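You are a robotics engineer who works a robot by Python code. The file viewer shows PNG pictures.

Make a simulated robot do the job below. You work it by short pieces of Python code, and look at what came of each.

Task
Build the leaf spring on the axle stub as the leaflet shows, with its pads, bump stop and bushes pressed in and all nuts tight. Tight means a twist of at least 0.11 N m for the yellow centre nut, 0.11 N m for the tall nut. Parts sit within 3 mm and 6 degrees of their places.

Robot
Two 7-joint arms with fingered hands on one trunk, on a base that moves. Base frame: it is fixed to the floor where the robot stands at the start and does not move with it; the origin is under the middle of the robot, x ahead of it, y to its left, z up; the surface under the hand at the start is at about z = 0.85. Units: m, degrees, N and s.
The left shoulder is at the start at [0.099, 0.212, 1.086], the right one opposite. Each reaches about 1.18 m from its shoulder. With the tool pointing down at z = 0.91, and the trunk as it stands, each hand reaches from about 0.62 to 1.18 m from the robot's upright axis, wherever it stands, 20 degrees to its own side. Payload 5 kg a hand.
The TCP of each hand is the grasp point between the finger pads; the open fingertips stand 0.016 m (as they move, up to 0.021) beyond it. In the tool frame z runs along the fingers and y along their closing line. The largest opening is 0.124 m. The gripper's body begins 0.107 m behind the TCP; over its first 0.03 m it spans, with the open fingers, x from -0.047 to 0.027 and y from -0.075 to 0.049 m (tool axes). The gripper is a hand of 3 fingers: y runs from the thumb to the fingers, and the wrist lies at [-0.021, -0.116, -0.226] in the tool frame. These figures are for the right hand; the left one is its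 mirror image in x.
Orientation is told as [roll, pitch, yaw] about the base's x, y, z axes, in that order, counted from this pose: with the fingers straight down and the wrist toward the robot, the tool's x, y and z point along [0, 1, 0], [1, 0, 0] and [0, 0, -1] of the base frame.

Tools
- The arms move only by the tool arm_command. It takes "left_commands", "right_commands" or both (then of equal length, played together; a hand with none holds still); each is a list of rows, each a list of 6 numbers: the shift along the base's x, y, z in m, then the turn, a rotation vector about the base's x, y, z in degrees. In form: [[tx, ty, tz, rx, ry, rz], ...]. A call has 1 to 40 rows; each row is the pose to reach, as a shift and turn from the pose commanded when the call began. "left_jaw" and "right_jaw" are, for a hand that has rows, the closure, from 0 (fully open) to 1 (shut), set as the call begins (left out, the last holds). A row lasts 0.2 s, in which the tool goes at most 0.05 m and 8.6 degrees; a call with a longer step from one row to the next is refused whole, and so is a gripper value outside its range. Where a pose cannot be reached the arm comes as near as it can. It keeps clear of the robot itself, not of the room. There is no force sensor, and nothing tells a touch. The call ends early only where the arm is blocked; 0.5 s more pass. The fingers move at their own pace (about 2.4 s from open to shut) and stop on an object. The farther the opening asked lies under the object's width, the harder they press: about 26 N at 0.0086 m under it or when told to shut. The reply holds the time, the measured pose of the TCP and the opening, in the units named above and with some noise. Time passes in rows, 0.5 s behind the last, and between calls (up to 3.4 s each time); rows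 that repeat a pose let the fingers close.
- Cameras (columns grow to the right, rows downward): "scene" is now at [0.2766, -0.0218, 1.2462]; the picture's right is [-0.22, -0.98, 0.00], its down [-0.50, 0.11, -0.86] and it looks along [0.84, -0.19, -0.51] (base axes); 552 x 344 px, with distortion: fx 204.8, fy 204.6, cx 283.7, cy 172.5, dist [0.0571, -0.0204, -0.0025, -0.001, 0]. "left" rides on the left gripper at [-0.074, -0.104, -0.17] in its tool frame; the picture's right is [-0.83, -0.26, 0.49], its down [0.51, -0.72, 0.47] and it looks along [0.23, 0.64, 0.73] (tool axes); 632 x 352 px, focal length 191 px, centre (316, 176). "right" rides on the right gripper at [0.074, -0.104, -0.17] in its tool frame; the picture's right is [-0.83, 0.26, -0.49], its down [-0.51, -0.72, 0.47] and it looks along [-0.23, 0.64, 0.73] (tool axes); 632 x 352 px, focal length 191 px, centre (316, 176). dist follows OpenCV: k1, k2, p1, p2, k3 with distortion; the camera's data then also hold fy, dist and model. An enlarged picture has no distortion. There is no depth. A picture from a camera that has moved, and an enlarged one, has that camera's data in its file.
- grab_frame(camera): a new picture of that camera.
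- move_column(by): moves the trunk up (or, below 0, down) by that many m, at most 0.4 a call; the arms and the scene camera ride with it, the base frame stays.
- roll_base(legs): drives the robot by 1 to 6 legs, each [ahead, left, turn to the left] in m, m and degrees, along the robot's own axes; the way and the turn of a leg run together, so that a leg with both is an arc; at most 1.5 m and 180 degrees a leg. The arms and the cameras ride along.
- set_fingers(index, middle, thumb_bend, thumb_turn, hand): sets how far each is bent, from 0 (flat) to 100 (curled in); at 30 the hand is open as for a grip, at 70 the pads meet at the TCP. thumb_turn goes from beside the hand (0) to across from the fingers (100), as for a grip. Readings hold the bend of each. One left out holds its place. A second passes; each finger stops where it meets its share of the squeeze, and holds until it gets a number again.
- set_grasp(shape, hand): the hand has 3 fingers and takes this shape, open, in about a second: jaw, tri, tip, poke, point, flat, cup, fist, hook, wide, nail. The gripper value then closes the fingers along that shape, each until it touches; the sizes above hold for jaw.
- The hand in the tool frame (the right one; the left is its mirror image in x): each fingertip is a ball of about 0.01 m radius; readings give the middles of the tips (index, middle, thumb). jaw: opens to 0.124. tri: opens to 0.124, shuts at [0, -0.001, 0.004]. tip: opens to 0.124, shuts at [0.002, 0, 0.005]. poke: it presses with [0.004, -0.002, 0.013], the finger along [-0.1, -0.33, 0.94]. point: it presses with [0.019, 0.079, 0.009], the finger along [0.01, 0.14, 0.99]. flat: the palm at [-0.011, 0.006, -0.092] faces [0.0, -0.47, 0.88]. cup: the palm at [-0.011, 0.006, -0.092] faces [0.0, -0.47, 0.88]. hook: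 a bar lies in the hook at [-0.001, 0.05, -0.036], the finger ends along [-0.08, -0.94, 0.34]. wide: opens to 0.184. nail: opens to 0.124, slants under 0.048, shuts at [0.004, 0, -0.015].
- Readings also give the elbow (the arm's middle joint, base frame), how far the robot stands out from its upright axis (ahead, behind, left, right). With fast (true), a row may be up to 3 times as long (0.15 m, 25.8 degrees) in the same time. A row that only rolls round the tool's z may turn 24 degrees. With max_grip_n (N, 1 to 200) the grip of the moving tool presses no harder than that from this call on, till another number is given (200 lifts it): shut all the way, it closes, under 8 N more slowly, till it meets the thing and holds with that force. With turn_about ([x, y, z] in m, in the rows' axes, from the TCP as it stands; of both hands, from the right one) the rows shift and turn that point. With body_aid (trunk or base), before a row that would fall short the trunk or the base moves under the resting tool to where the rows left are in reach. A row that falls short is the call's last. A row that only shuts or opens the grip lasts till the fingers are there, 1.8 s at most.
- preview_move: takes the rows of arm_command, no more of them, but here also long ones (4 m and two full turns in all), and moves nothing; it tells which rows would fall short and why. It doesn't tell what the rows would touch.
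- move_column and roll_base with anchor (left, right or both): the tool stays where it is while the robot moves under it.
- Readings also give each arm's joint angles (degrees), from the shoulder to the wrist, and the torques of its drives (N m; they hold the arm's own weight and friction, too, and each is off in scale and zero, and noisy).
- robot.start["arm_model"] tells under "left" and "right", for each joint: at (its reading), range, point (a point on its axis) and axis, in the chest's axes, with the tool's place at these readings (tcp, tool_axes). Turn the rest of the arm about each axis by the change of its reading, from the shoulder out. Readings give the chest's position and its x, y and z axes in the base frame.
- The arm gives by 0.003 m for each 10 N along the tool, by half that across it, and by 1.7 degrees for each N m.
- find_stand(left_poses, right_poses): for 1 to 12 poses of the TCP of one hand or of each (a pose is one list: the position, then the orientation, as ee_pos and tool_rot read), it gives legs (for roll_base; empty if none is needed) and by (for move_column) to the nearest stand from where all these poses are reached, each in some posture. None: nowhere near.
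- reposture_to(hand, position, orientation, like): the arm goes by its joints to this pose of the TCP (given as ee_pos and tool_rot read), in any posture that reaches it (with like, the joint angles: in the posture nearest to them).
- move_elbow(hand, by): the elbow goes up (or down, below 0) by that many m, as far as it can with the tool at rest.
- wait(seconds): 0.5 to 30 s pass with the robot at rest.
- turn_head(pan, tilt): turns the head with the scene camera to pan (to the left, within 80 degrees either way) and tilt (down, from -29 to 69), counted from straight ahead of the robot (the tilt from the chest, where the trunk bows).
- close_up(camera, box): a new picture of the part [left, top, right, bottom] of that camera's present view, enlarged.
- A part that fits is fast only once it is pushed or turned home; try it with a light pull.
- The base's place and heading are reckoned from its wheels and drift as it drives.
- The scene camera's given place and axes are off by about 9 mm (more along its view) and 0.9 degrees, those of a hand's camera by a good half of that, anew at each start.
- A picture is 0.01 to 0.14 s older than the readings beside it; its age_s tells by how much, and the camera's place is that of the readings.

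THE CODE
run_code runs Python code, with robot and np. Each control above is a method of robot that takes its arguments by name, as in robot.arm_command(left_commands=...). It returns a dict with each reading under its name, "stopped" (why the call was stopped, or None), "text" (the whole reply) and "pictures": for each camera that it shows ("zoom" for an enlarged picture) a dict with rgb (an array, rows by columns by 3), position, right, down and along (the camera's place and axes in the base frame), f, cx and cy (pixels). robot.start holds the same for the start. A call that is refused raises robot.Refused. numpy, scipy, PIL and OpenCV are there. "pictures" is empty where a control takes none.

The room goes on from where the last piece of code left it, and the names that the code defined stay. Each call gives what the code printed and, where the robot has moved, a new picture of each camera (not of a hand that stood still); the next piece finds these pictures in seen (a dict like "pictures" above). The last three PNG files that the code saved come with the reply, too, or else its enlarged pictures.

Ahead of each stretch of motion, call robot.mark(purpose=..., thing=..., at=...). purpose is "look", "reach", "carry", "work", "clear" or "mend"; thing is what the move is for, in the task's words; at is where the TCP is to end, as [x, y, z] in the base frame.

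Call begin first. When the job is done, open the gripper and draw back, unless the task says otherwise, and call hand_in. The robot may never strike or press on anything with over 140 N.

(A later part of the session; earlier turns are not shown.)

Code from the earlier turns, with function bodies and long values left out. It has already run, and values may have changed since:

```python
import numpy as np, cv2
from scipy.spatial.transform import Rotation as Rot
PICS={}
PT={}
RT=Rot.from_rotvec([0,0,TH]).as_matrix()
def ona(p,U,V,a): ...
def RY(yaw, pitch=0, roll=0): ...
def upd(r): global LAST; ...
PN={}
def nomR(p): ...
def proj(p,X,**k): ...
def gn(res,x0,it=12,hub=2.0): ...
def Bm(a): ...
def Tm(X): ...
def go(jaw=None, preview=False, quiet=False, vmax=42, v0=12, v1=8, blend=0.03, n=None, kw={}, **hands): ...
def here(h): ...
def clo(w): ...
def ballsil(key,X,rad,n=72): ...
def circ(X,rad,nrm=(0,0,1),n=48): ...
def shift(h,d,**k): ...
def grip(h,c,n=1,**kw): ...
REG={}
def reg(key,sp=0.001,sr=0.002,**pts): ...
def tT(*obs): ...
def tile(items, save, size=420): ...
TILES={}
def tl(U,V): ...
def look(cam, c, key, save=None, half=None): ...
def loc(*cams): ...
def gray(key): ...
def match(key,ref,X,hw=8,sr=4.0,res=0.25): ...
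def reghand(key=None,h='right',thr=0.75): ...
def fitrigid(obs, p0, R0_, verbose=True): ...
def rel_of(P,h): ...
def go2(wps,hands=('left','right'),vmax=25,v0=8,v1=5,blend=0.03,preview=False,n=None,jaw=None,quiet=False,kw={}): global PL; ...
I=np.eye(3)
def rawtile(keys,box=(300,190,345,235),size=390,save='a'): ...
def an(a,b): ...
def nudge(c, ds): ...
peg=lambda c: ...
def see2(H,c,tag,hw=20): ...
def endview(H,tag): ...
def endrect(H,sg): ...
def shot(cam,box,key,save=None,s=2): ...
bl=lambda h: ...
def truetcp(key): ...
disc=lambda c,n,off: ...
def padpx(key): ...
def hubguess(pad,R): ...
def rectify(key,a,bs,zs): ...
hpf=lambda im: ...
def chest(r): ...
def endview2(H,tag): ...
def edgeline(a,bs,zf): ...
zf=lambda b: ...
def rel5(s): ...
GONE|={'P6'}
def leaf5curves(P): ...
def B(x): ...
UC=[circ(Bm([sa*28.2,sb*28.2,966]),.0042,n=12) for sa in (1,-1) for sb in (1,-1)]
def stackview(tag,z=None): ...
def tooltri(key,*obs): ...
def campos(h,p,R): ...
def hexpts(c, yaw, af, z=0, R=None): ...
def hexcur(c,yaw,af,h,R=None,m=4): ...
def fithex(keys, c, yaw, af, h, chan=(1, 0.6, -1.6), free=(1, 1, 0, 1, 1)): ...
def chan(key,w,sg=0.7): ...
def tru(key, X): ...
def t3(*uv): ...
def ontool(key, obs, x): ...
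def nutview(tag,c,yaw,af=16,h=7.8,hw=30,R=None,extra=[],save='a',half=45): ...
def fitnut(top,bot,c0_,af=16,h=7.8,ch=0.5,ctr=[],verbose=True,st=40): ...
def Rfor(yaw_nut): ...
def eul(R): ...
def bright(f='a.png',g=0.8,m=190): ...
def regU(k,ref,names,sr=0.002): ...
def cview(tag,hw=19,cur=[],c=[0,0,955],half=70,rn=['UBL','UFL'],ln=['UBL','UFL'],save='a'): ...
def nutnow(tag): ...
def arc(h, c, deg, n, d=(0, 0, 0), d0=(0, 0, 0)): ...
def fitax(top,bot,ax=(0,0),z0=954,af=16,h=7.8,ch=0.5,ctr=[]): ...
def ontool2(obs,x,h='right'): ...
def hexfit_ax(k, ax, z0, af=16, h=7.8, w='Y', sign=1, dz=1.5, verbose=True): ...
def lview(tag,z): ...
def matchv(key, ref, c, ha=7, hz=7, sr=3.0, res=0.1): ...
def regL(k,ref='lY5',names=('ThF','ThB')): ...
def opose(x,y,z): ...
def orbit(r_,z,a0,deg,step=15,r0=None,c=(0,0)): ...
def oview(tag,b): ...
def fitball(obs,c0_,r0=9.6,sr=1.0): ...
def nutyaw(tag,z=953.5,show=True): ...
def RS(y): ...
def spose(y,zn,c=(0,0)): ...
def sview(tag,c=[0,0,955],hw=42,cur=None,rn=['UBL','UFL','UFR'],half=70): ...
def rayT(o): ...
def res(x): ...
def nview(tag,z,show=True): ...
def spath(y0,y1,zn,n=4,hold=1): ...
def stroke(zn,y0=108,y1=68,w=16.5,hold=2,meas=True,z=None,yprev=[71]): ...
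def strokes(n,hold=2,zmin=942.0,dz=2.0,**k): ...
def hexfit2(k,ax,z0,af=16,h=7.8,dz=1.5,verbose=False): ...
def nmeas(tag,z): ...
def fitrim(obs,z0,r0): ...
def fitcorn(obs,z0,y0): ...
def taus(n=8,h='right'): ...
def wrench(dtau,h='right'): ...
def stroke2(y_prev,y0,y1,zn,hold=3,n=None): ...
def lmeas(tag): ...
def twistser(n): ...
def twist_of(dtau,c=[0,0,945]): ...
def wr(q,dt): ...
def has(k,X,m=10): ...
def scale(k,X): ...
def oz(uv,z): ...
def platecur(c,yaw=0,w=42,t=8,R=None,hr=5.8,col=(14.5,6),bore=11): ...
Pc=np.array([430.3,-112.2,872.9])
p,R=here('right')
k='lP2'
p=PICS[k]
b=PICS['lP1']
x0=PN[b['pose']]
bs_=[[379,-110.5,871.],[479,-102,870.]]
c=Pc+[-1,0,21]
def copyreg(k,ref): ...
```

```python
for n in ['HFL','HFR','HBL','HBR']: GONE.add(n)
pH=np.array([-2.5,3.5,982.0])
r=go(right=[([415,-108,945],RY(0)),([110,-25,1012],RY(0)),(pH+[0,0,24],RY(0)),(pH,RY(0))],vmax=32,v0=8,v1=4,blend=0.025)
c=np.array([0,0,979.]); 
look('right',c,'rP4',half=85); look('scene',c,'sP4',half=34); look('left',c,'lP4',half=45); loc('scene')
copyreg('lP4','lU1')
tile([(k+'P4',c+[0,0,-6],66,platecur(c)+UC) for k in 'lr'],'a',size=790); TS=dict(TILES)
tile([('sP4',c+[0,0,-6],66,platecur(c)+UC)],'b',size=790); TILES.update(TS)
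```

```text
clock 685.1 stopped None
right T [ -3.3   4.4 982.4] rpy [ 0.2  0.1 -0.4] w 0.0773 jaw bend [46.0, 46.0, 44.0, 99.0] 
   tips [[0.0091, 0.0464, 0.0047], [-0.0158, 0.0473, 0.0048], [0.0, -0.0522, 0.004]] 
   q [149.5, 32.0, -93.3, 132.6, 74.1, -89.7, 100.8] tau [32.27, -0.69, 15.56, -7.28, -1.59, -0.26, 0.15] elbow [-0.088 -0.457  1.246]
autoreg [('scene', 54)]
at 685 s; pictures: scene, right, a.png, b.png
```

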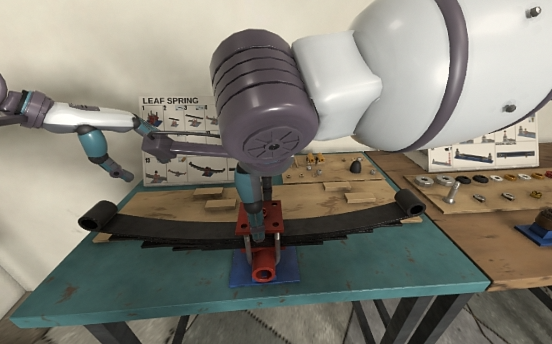

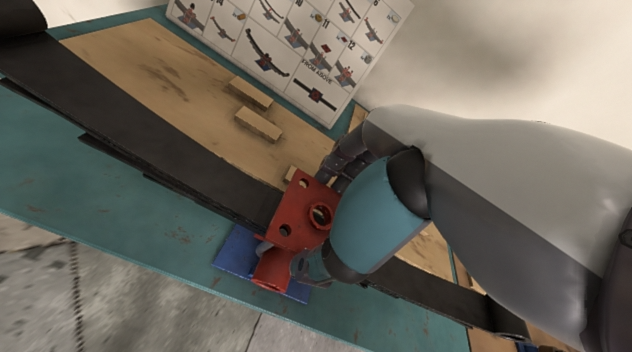

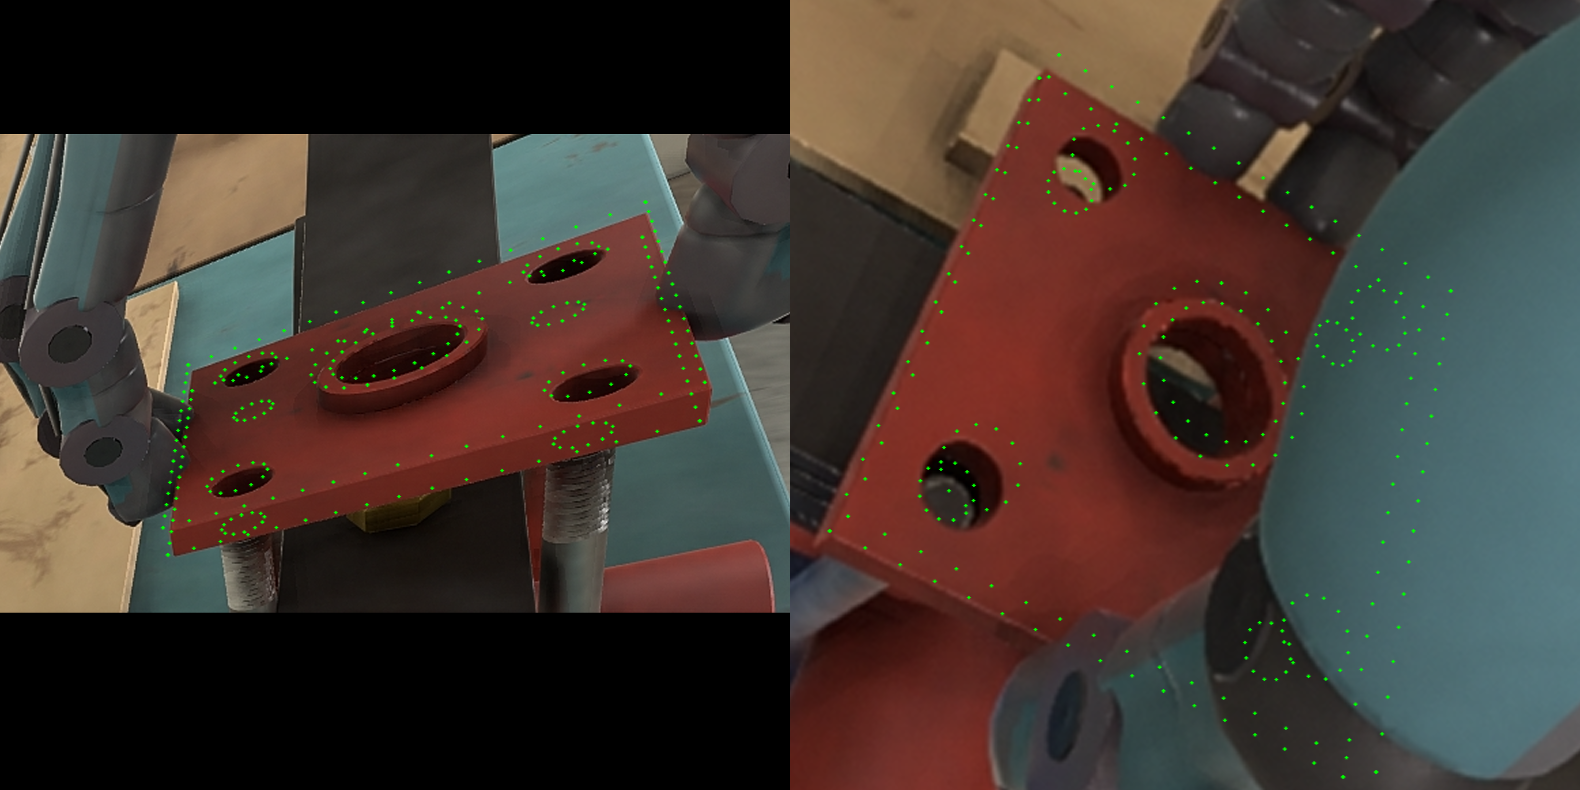

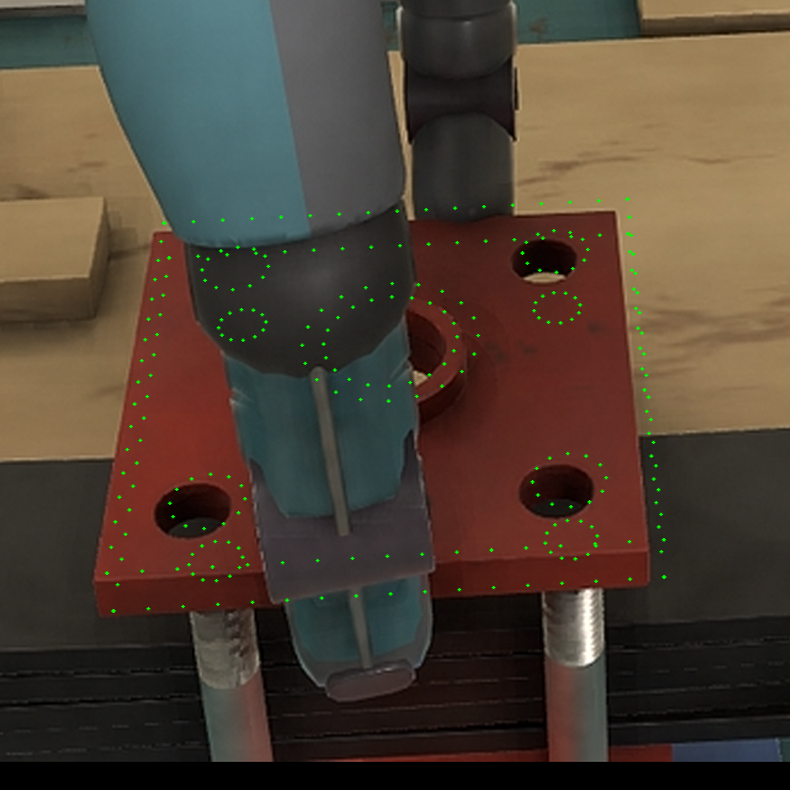

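```python
def matchs(key,ref,c,hb=7,hz=7,sr=3.0,res=0.1):
    # patch in the upright plane a = const
    ga=np.arange(-(hb+sr),hb+sr+1e-6,res); gz=np.arange(-(hz+sr),hz+sr+1e-6,res); A_,Z_=np.meshgrid(ga,gz,indexing='ij')
    P_=Bm(c)+np.stack([0*A_,A_,Z_],-1)@RT.T/1000; ims=[]; m=int(round(sr/res))
    for k in (key,ref):
        uv=proj(k,P_)/PICS[k]['s']-.5
        ims.append(cv2.GaussianBlur(cv2.remap(gray(k),uv[...,0].astype(np.float32),uv[...,1].astype(np.float32),cv2.INTER_CUBIC,borderMode=cv2.BORDER_REPLICATE),(0,0),4))
    M_=cv2.matchTemplate(ims[0],ims[1][m:-m,m:-m],cv2.TM_CCOEFF_NORMED); i,j=np.unravel_index(M_.argmax(),M_.shape)
    d=np.array([0,i-m,j-m])*res
    return proj(key,Bm(np.array(c)+d)),M_[i,j],d
for c_ in ([-33,28.2,942],[-33,-28.2,942]): print(matchs('sP4','sY13',c_)[1:])
for c_ in ([-28.2,33,942],[28.2,33,942]): print(matchv('lP4','lY13',c_)[1:], matchv('lP4','lU1',c_)[1:])
LEG=[circ(Bm([sa*28.2,sb*28.2,944]),.0051,n=14) for sa in (1,-1) for sb in (1,-1)]
oL=[tl(*u) for u in [(241,483),(595,384),(566,266),(250,372),(172,522),(711,390),(648,213),(192,371)]]
oR=[tl(*u) for u in [(962,484),(1088,170)]]
tile([('sP4',c+[0,0,-6],66,LEG)],'b',size=790)
oS=[tl(*u) for u in [(193,510),(556,490),(544,260),(94,578),(648,550),(616,211),(153,232)]]
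tile([('sP4',[-28,0,950],45,LEG),('lP4',[0,28,950],45,LEG)],'b',size=790)
```

```text
(np.float32(0.94658667), array([ 0. ,  0.2, -0.7]))
(np.float32(0.98224306), array([ 0. , -0.2, -0.3]))
(np.float32(0.9253763), array([-0.5,  0. , -0.5])) (np.float32(0.9185921), array([-0.2,  0. , -0.3]))
(np.float32(0.89001524), array([-0.3,  0. , -0.5])) (np.float32(0.9295705), array([-0.3,  0. , -0.1]))
at 685 s; pictures: b.png
```

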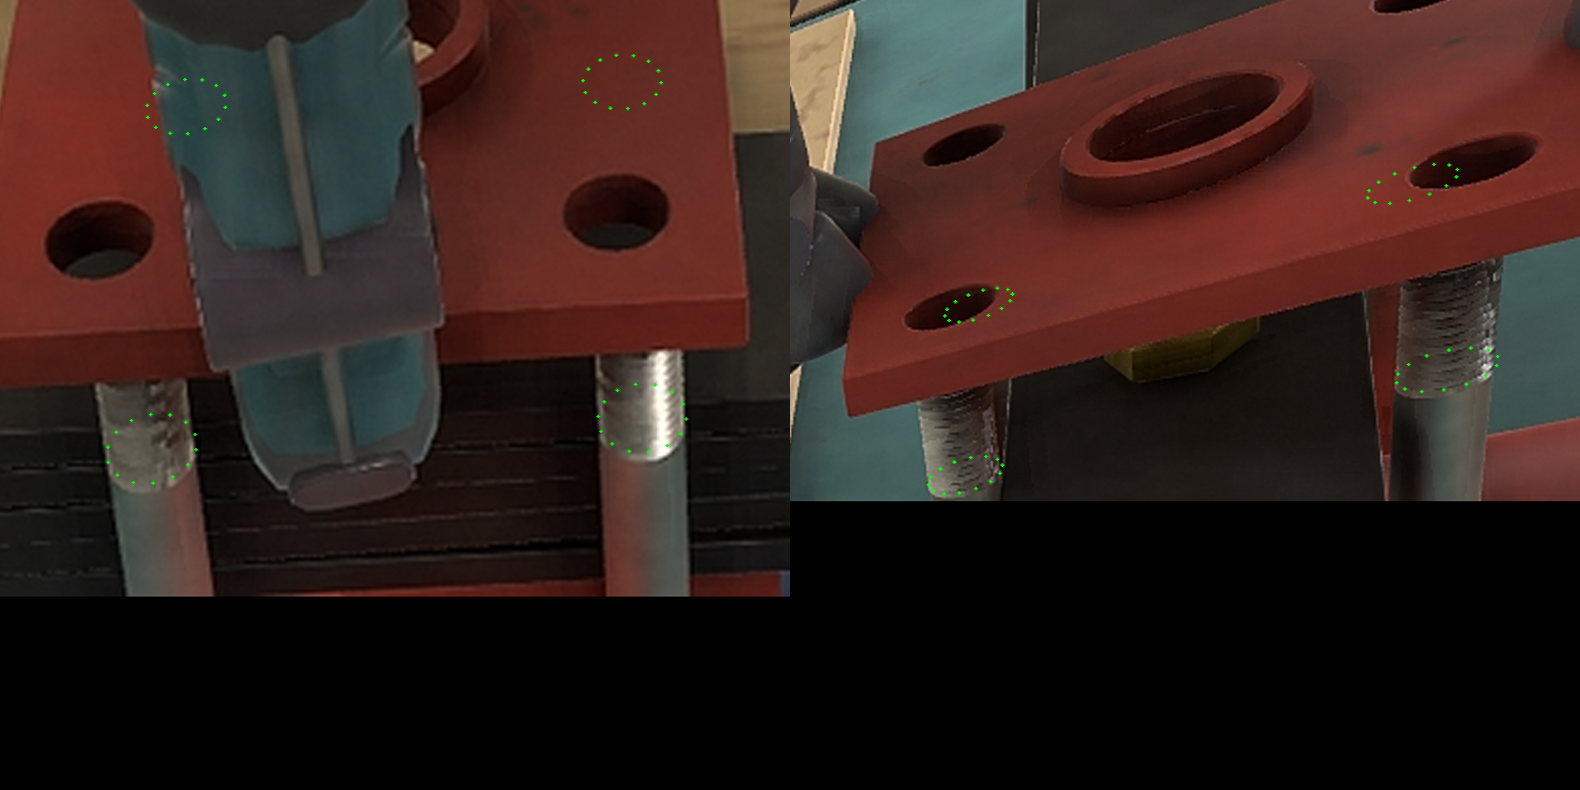

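```python
def fixreg(k,pts,sp=0.001,sr=0.002):
    p=PICS[k]; x0=PN.get(p['pose'],np.zeros(6)).copy()
    res=lambda x: np.concatenate([(proj(k,Bm(X),pn=x)-uv)/0.5 for X,uv in pts]+[(x-x0)/([sp]*3+[sr]*3)])
    PN[p['pose']]=gn(res,x0.copy(),4).x
def regLegs(tag,z=942):
    for k,f,ref,cs in (('s'+tag,matchs,'sY13',([-33,28.2,z],[-33,-28.2,z])),('l'+tag,matchv,'lY13',([-28.2,33,z],[28.2,33,z]))):
        pts=[]
        for c_ in cs:
            u,s_,d=f(k,ref,c_)
            if s_>0.8: pts.append((c_,u))
        if pts: fixreg(k,pts)
        else: print('no leg match',k)
regLegs('P4')
H_=28.2;W_=42
mL=[(H_,H_,0),(-H_,H_,0),(-H_,-H_,0),(H_,-H_,0),(W_,W_,0),(-W_,W_,0),(-W_,-W_,0),(W_,-W_,0)]
mS=[(-H_,H_,0),(-H_,-H_,0),(H_,-H_,0),(-W_,W_,0),(-W_,-W_,0),(W_,-W_,0),(W_,W_,0)]
pp,Rp=fitrigid([o+(m,) for o,m in zip(oL+oS,mL+mS)],c,np.eye(3))
print(Rot.from_matrix(Rp).as_rotvec(degrees=True).round(2))
```

```text
pos [ -0.4   1.9 978.3] 
axes (cols)
 [[ 1.    -0.001 -0.007]
 [ 0.001  1.    -0.014]
 [ 0.007  0.014  1.   ]] 
res [-0.8 -0.2 -1.6  1.5  0.8  3.3  2.1  2.2 -9.  14.7  4.3 -1.4  5.8 -1.5 -0.8  0.7  1.  -1.7  1.6 -0.4  0.1 -2.  -1.   2.2  3.8  0.8  0.8 -4.7 -1.4 -5.6]
[ 0.83 -0.38  0.04]
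at 685 s; pictures: none, as the robot has not moved
```

```python
obs=[o+(m,) for o,m in zip(oL+oS,mL+mS)]; del obs[4]
pp,Rp=fitrigid(obs,c,np.eye(3),False); print(pp.round(2),Rot.from_matrix(Rp).as_rotvec(degrees=True).round(2))
PL=(pp,Rp); REL={'right':rel_of(PL,'right')}
r=go2([(np.array([0,0,975.3]),I)],hands=('right',),vmax=3,v0=3,v1=2,n=3)
def pview(tag,c,R=None):
    look('scene',c,'s'+tag,half=34); look('left',c,'l'+tag,half=45); loc('scene'); copyreg('l'+tag,'lP4'); regLegs(tag)
    tile([(k+tag,c+[0,0,-6],58,platecur(c,R=R)) for k in 'sl'],'a',size=790)
def pfit(tag,c,ref='P4',Rr=None):
    # follow the plate's holes from the reference pictures
    ob=[]
    for k,ms in (('s',mS[:3]),('l',mL[:4])):
        for m in ms:
            X0=pp4+Rp4@np.array(m,float); X1=np.array(c)+m; g=np.arange(-11,11.01,.125); A_,B_=np.meshgrid(g,g,indexing='ij'); ims=[]
            for kk,X,Rq in ((k+tag,X1,np.eye(3)),(k+ref,X0,Rp4)):
                uv=proj(kk,Bm(X)+(np.stack([A_,B_,0*A_],-1)@Rq.T)@RT.T/1000)/PICS[kk]['s']-.5
                ims.append(cv2.remap(PICS[kk]['rgb'][...,0].astype(np.float32),uv[...,0].astype(np.float32),uv[...,1].astype(np.float32),cv2.INTER_CUBIC,borderMode=cv2.BORDER_REPLICATE))
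            M_=cv2.matchTemplate(ims[0],ims[1][28:-28,28:-28],cv2.TM_CCOEFF_NORMED); i,j=np.unravel_index(M_.argmax(),M_.shape)
            if M_[i,j]>0.6: ob.append((k+tag,*proj(k+tag,Bm(X1+[(i-28)*.125,(j-28)*.125,0])),m))
    p_,R_=fitrigid(ob,c,np.eye(3),False); print(len(ob),'plate',p_.round(2),Rot.from_matrix(R_).as_rotvec(degrees=True).round(2)); return p_,R_
pp4,Rp4=pp,Rp
pview('P5',np.array([0,0,975.3])); pp,Rp=pfit('P5',[0,0,975.3])
```

```text
[ -0.35   1.96 978.22] [ 0.77 -0.23 -0.02]
clock 685.9 stopped None
right T [ -1.4   0.9 980.2] rpy [-0.6  0.2 -0.2] w 0.0773 jaw bend [46.0, 46.0, 44.0, 99.0] 
   tips [[0.0077, 0.0458, 0.0048], [-0.0156, 0.0466, 0.0049], [0.0, -0.0522, 0.004]] 
   q [149.5, 31.8, -93.6, 132.5, 74.1, -90.2, 100.3] tau [32.4, -1.78, 14.58, -7.3, -1.75, -0.49, 0.06] elbow [-0.087 -0.456  1.245]
autoreg [('scene', 60)]
7 plate [  0.34  -0.79 975.87] [-0.13 -0.16 -0.07]
at 686 s; pictures: scene, a.png
```

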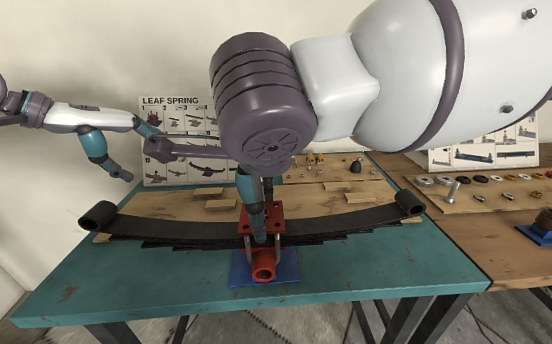

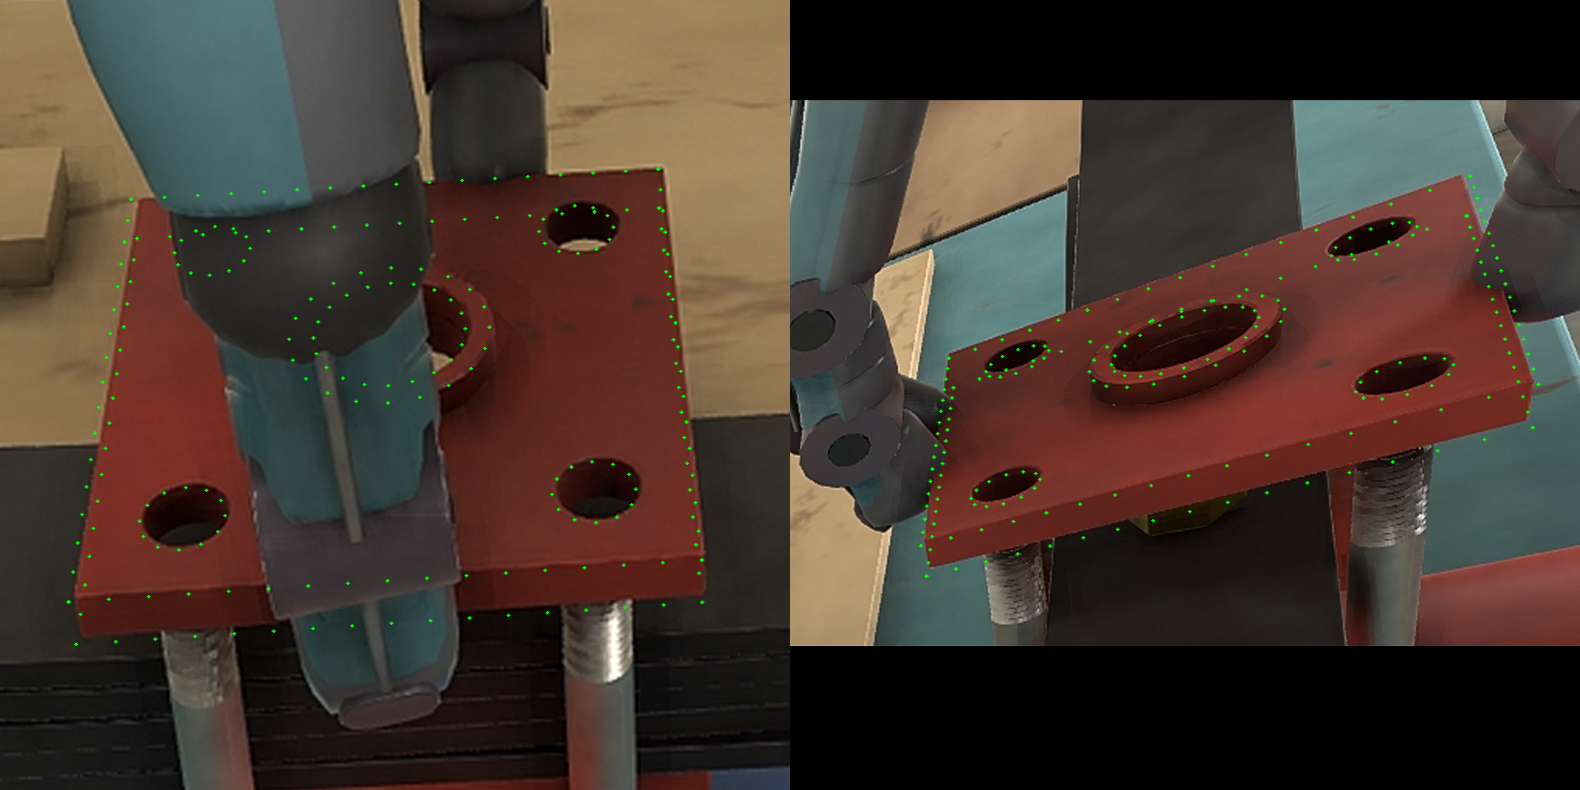

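```python
PL=(pp,I); REL={'right':rel_of(PL,'right')}
r=go2([(np.array([0,-0.2,973.5]),I),(np.array([0,-0.2,964.]),I)],hands=('right',),vmax=3.5,v0=2,v1=3,blend=0.001)
pview('P6',np.array([0,0,964.5])); pp,Rp=pfit('P6',[0,0,964.5])
```

```text
clock 687.2 stopped None
right T [ -0.8   2.5 967.7] rpy [-0.6  0.2 -0.2] w 0.0771 jaw bend [46.0, 46.0, 44.0, 99.0] 
   tips [[0.007, 0.0458, 0.0043], [-0.0156, 0.0466, 0.0049], [0.0, -0.0522, 0.004]] 
   q [148.9, 31.6, -94.8, 133.0, 72.8, -89.7, 101.2] tau [32.11, -2.33, 14.72, -5.17, -1.14, -0.18, 0.21] elbow [-0.083 -0.453  1.242]
autoreg [('scene', 36)]
Traceback (most recent call last):
  File "code323", line 19, in pfit
    p_,R_=fitrigid(ob,c,np.eye(3),False); print(len(ob),'plate',p_.round(2),Rot.from_matrix(R_).as_rotvec(degrees=True).round(2)); return p_,R_
          ~~~~~~~~^^^^^^^^^^^^^^^^^^^^^^
  File "code111", line 10, in fitrigid
    s=gn(res,np.r_[np.array(p0)/1000,0,0,0],20); x=s.x; Rm=Rot.from_rotvec(x[3:]).as_matrix()@R0_
  File "code23", line 6, in gn
    r=res(x); J=np.empty((len(r),len(x)))
  File "code111", line 9, in res
    return np.concatenate([(proj(k,Bm(x[:3]*1000+Rm@np.array(m,float)))-[U,V]) for k,U,V,m in obs])
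           ~~~~~~~~~~~~~~^^^^^^^^^^^^^^^^^^^^^^^^^^^^^^^^^^^^^^^^^^^^^^^^^^^^^^^^^^^^^^^^^^^^^^^^^^
ValueError: need at least one array to concatenate
at 687 s; pictures: scene, right, a.png
```

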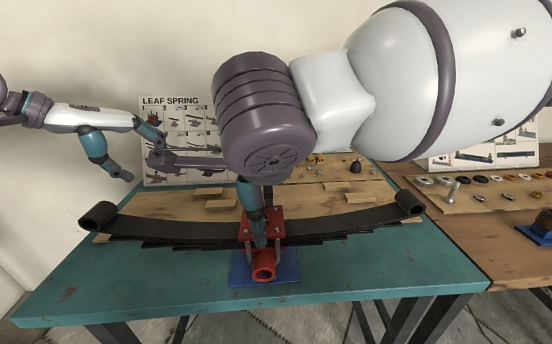

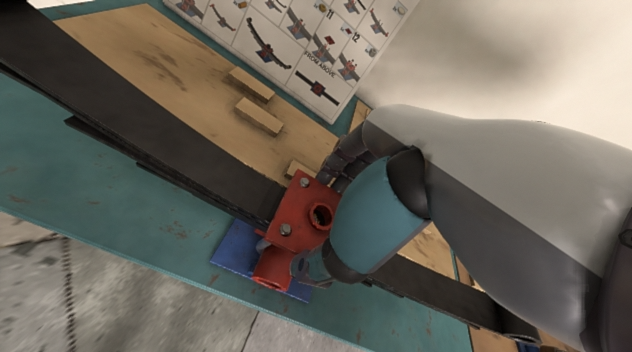

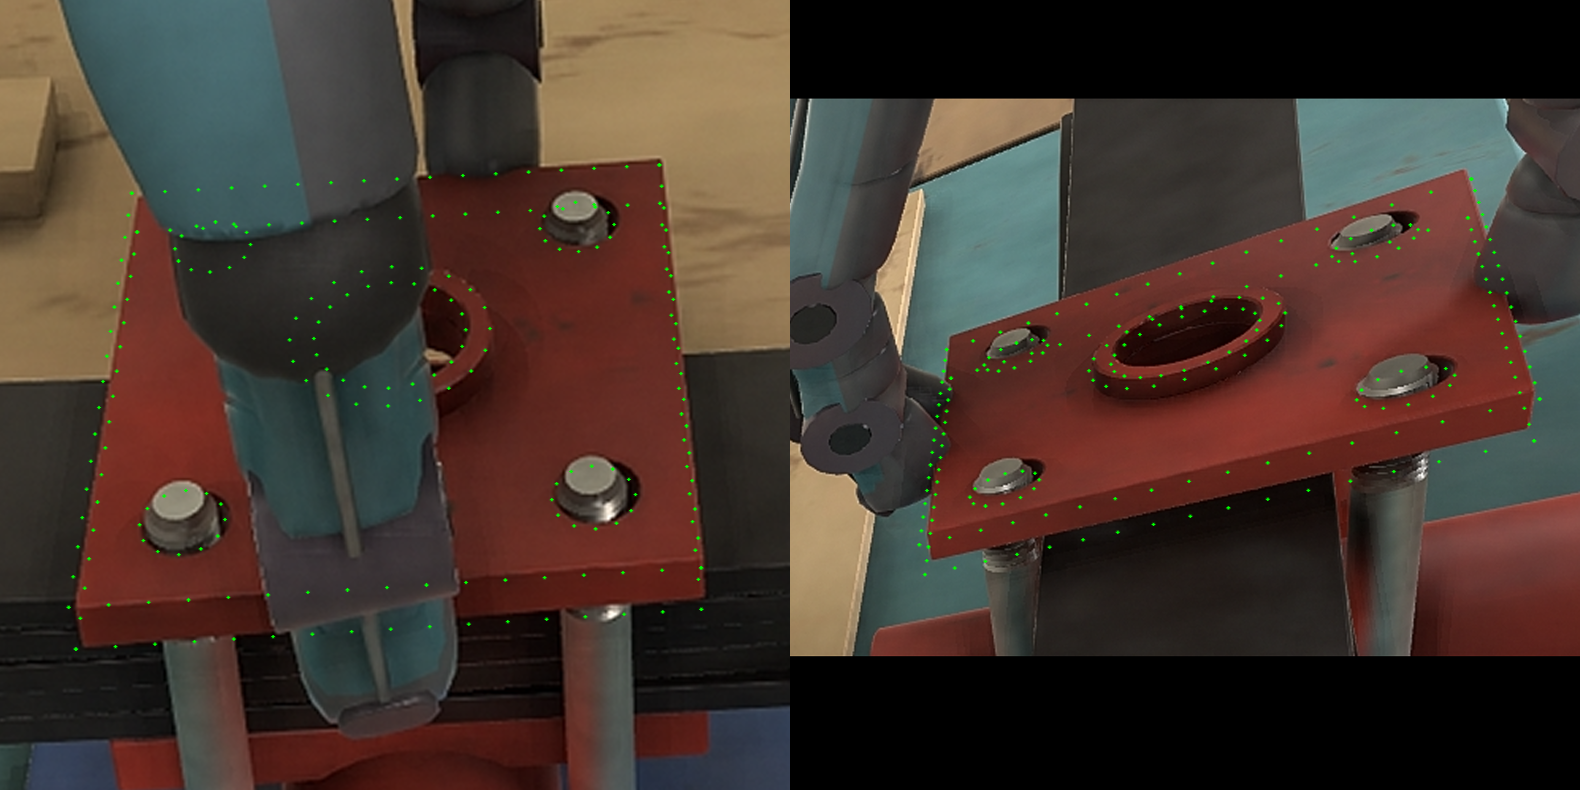

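```python
r=go2([(np.array([0,0.2,960.]),I),(np.array([0,0.2,947.0]),I)],hands=('right',),vmax=5,v0=3,v1=3,blend=0.001)
c=np.array([0,0,948.]); tag='P7'
look('scene',c,'s'+tag,half=34); look('left',c,'l'+tag,half=45); loc('scene'); copyreg('l'+tag,'lP6')
tile([(k+tag,c+[0,0,-2],58,platecur(c)+UC) for k in 'sl'],'a',size=790)
```

```text
clock 688.7 stopped None
right T [ -2.7   3.3 952.5] rpy [-0.5  0.2 -0.2] w 0.0772 jaw bend [46.0, 46.0, 44.0, 99.0] 
   tips [[0.007, 0.0458, 0.0043], [-0.0156, 0.0466, 0.0049], [0.0, -0.0522, 0.004]] 
   q [147.5, 31.3, -95.6, 133.5, 70.8, -89.6, 102.2] tau [31.47, -0.67, 13.73, -3.93, -0.53, -0.5, -0.02] elbow [-0.077 -0.456  1.229]
autoreg [('scene', 16)]
at 689 s; pictures: scene, right, a.png
```

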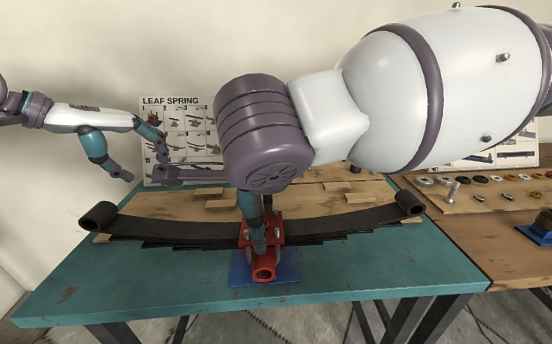

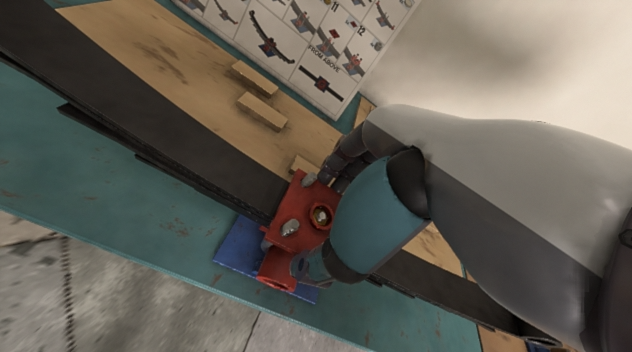

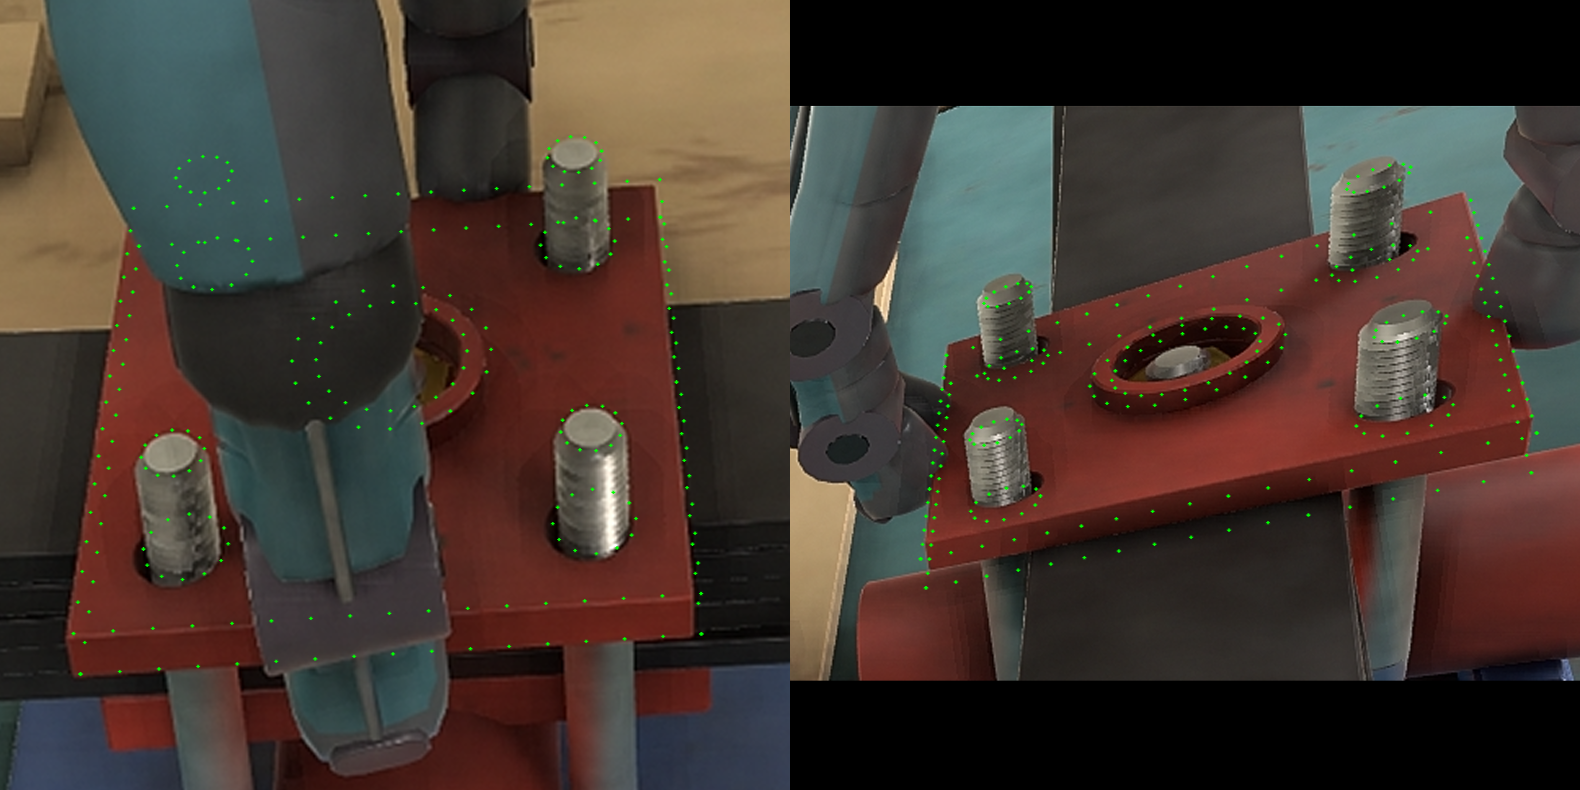

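```python
robot.mark(purpose='clear',thing='top plate',at=list(Bm([5,0,1000])))
r=grip('right',clo(98),quiet=True)
p,R=here('right')
r=go(right=[(p+[0,0,30],R),(p+[12,-6,52],RY(8))],vmax=22,v0=8,v1=14,blend=0.008)
look('left',[0,0,950],'lP8',half=45); copyreg('lP8','lP6')
pts={n:match('lP8','lY13',PT[n],hw=4.5) for n in ['UBL','UFL','UFR','UBR']}
fixreg('lP8',[(Tm(PT[n]),m[0]) for n,m in pts.items() if m and m[1]>0.7]); print({n:m and round(float(m[1]),2) for n,m in pts.items()})
tile([('lP8',c+[0,0,2],58,platecur([0,0,948.3])+UC)],'a',size=900)
NP={n:Tm(PT[n]) for n in ['N1','N2','N3','N4']}
def bestpics(X,n=3,m=50):
    L_=[(round(float(scale(k,X)),1),k) for k in PICS if isinstance(PICS[k],dict) and 'position' in PICS[k] and (Bm(X)-np.array(PICS[k]['position']))@np.array(PICS[k]['along'])>0.05 and has(k,X,m)]
    return sorted(L_,reverse=True)[:n]
for n,X in NP.items(): print(n,bestpics(X,6))
tile([('T1',[385,-185,868],75,[]),('T2',[400,-350,868],90,[])],'b',size=790)
```

```text
clock 691.5 stopped None
right T [   8.7   -2.6 1003.3] rpy [0.3 0.  8. ] w 0.0984 jaw bend [38.0, 38.0, 38.0, 99.0] 
   tips [[0.008, 0.0588, 0.0051], [-0.016, 0.0585, 0.0044], [-0.0002, -0.0592, 0.0041]] 
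   q [149.8, 35.5, -91.8, 131.5, 75.1, -84.7, 89.4] tau [30.69, -2.4, 14.63, -6.06, -1.1, 0.08, 0.36] elbow [-0.103 -0.485  1.243]
{'UBL': None, 'UFL': None, 'UFR': None, 'UBR': None}
N1 [(7.7, 'T5'), (7.7, 'T3'), (7.5, 'rY2'), (7.4, 'rY3'), (7.2, 'r30_raw'), (7.2, 'r30')]
N2 [(10.2, 'r21_raw'), (10.1, 'r21'), (9.4, 'r22_raw'), (9.4, 'r22'), (8.4, 'r32_raw'), (8.4, 'r32')]
N3 [(7.5, 'T7'), (6.0, 'l_tray2'), (5.5, 'T2'), (4.0, 'wright276.9'), (3.9, 's21'), (3.8, 's22')]
N4 [(6.2, 'T7'), (3.8, 'l20'), (3.4, 's7'), (3.4, 's6'), (3.4, 's4'), (3.3, 'lTr0')]
at 691 s; pictures: scene, right, a.png, b.png
```

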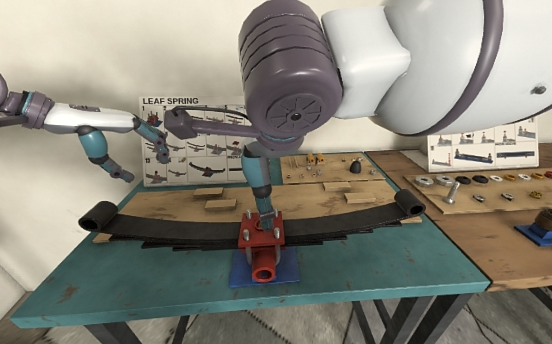

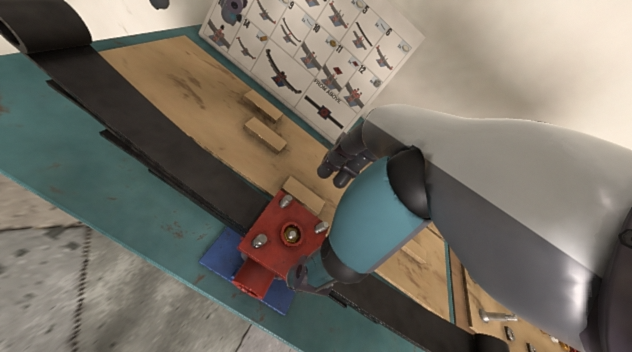

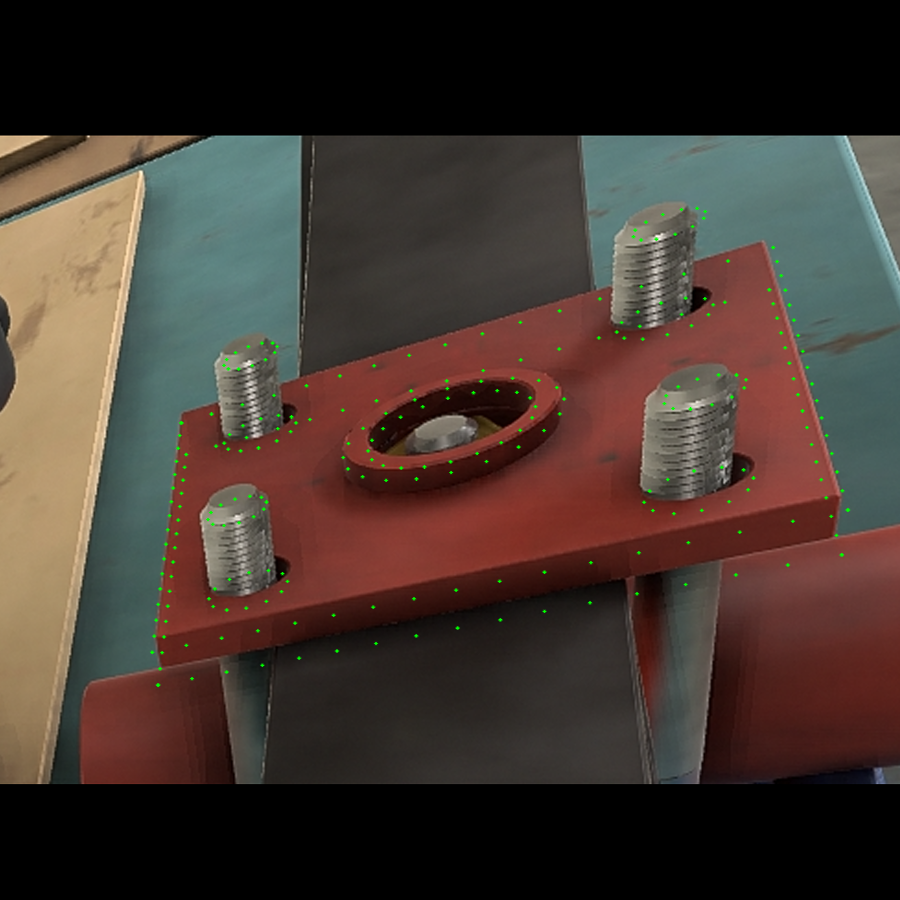

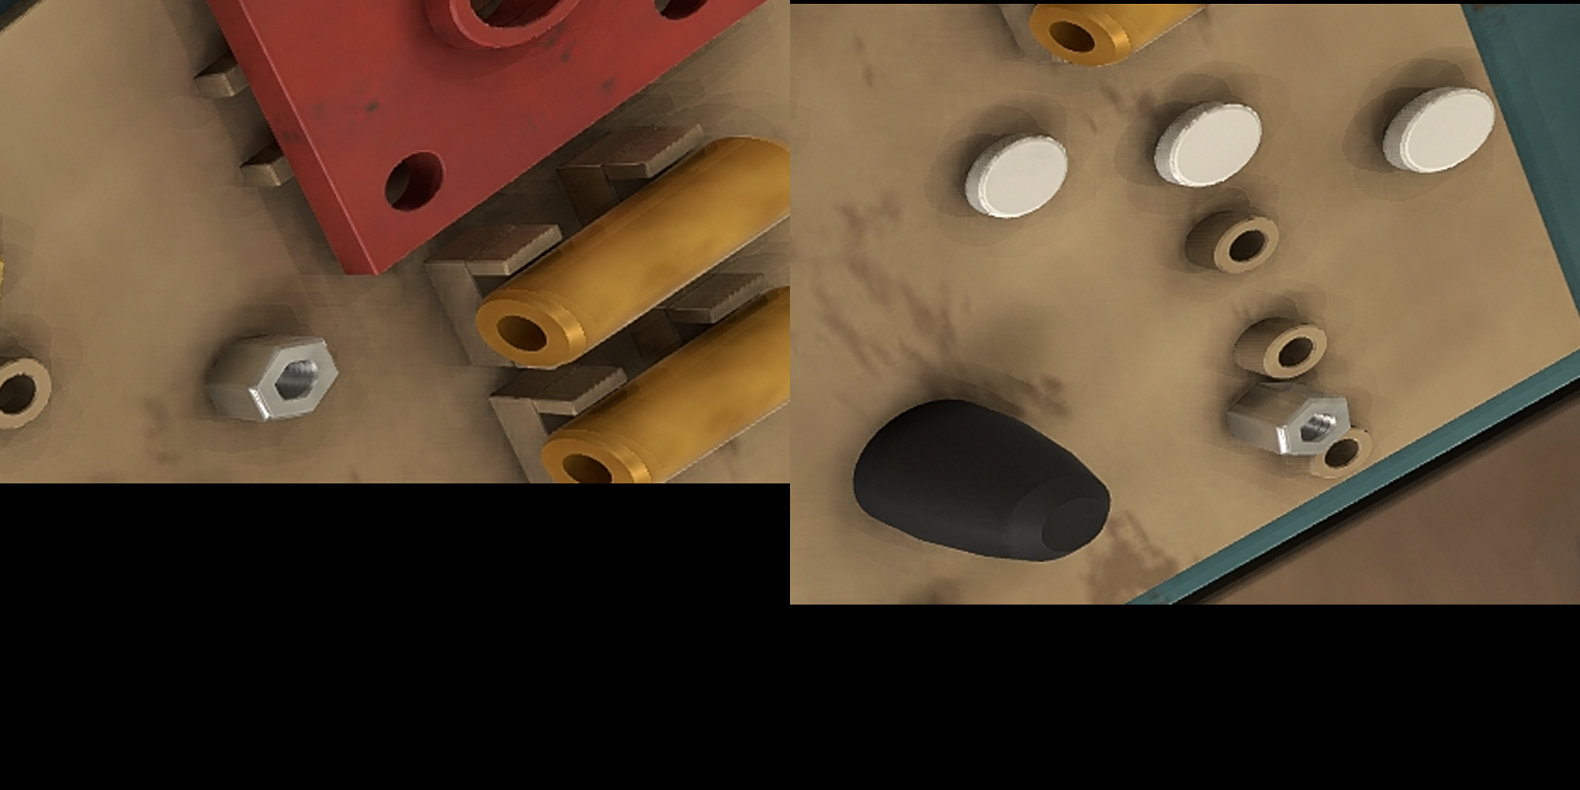

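```python
look('scene',[0,0,950],'sP8',half=34); look('right',[0,0,950],'rP8',half=70); loc('scene')
tile([(k+'P8',[0,0,952],58,[]) for k in 'ls'],'a',size=790); TS=dict(TILES)
tile([('rP8',[0,0,952],58,[])],'b',size=790); TR=dict(TILES); TILES.update(TS)
```

```text
autoreg [('scene', 55)]
at 691 s; pictures: a.png, b.png
```

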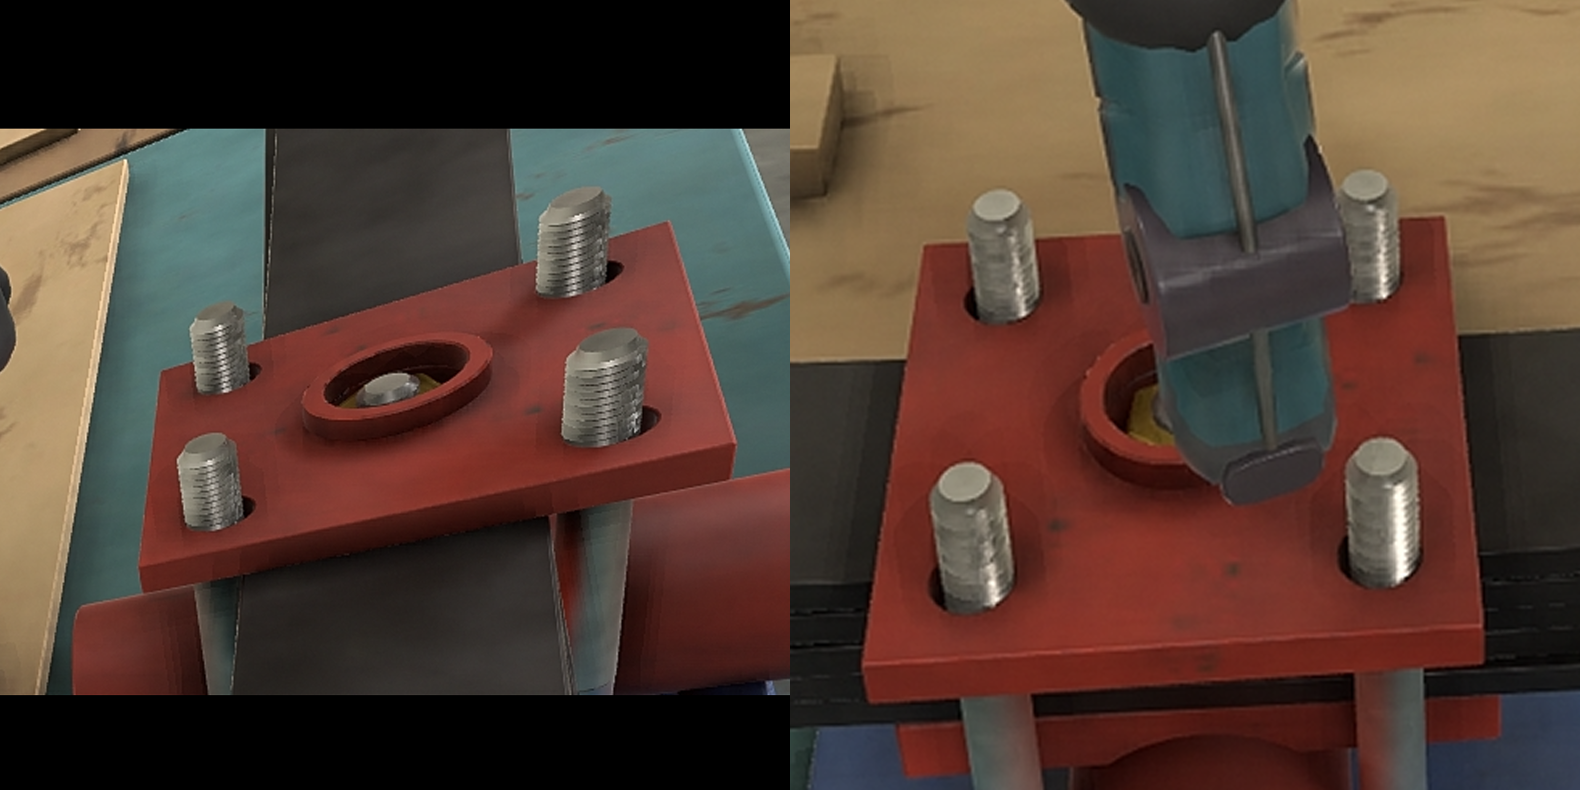

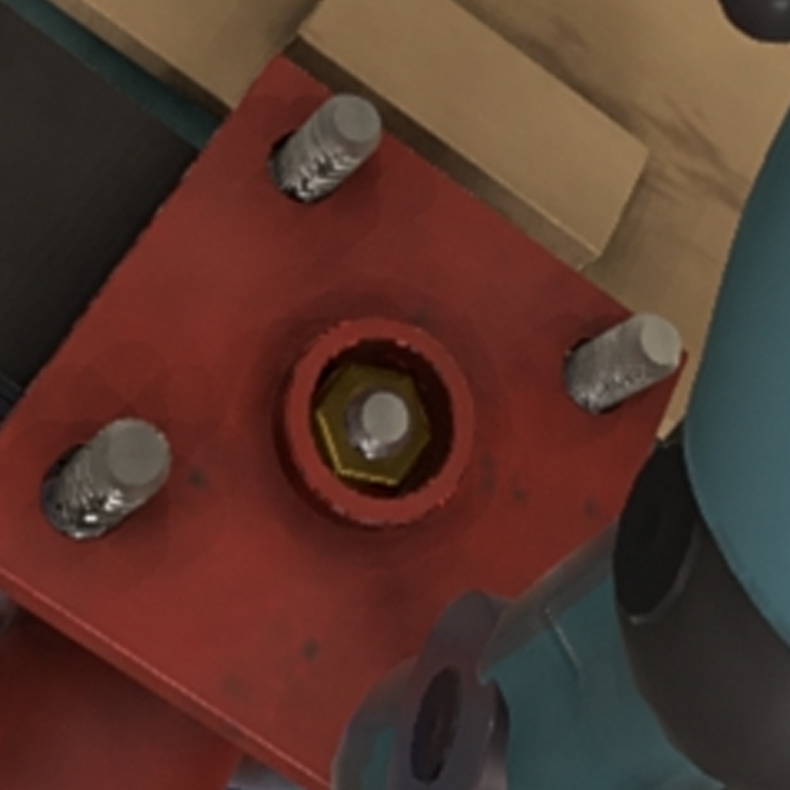

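```python
for k in ['lP8','sP8']: REG.pop(PICS[k]['pose'],None)
reg('lP8',sp=0.004,sr=0.006,UBL=tl(208,443)[1:],UBR=tl(219,310)[1:],UFL=tl(611,339)[1:],UFR=tl(578,197)[1:],CB=tl(388,382)[1:])
reg('sP8',sp=0.003,UBL=tl(997,206)[1:],UBR=tl(1365,186)[1:],UFL=tl(964,482)[1:],UFR=tl(1380,458)[1:])
ob=[tl(*u)+(m,) for u,m in [((140,568),(W_,W_,0)),((736,443),(-W_,W_,0)),((670,222),(-W_,-W_,0)),((161,372),(W_,-W_,0)),((923,244),(W_,W_,0)),((1445,217),(W_,-W_,0)),((863,661),(-W_,W_,0)),((1482,625),(-W_,-W_,0))]]
pp,Rp=fitrigid(ob,[0,0,948.],np.eye(3)); print(Rot.from_matrix(Rp).as_rotvec(degrees=True).round(2))
print('bottom corners',tT(tl(731,477),tl(866,701)))
print('leaf edge meets plate', Tm(ona(*tl(241,575),0.0222)) if False else '')
for uv,aa in [((241,575),22.2),((553,515),-22.2)]:
    C,d=rayT(tl(*uv)); t=(42.6-C[1])/d[1]; print((C+t*d).round(1))
```

```text
reg lP8 [ 2.   1.5 -3.4 -2.1  0.2  4.3] res 2.7
reg sP8 [ 2.2 -1.4 -0.5 -0.8  0.   2.2] res 1.4
pos [ -0.3   0.8 947.9] 
axes (cols)
 [[ 1.     0.002  0.006]
 [-0.002  1.    -0.006]
 [-0.006  0.006  1.   ]] 
res [-5.7  0.7  1.1  0.1  0.5 -1.3 -2.2  1.2  0.4 -1.4  1.1 -0.3 -2.3  1.3  1.8  1.2]
[ 0.34  0.37 -0.1 ]
bottom corners (array([-42.4,  42.8, 941.2]), [0.23, 0.23])
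leaf edge meets plate 
[ 24.2  42.6 940.5]
[-21.1  42.6 940.5]
at 691 s; pictures: none, as the robot has not moved
```

```python
N1=NP['N1']; RN=RY(85)
gN=np.array([N1[0]-1,N1[1]+0.5,874.5])
robot.mark(purpose='reach',thing='tall nut',at=list(Bm(gN)))
upd(robot.set_grasp(shape='tri',hand='right'))
r=go(right=[([260,-125,985],RY(60)),(gN+[0,0,65],RN),(gN+[0,0,30],RN)],jaw={'right':clo(28)},vmax=42,v1=5)
loc('scene'); reghand()
look('right',N1,'rN1',half=55); look('scene',N1,'sN1'); look('left',N1,'lN1'); copyreg('lN1','lP1')
tile([(k+'N1',N1+[0,0,18],48,hexcur(N1,0,17,14)[:1]) for k in 'slr'],'a',size=530); bright()
```

```text
clock 695.8 stopped None
right T [ 367.7 -164.   904.3] rpy [ 0.3  0.1 85.1] w 0.0291 tri bend [61.0, 61.0, 60.0, 100.0] 
   tips [[0.012, 0.024, 0.0051], [-0.0126, 0.0225, 0.0059], [0.0004, -0.0253, 0.0037]] 
   q [125.7, 27.1, -80.2, 51.5, 116.3, -79.4, -62.8] tau [48.09, 0.11, 13.11, 1.86, 1.08, 0.53, 0.1] elbow [-0.041 -0.424  1.081]
autoreg [('scene', 63)]
hand reg 5 pts, res 1.1 true TCP [ 368.4 -165.9  903.3] read [ 365.7 -165.   904.6] cmd [ 366.5 -164.8  904.5]
at 696 s; pictures: scene, right, a.png
```

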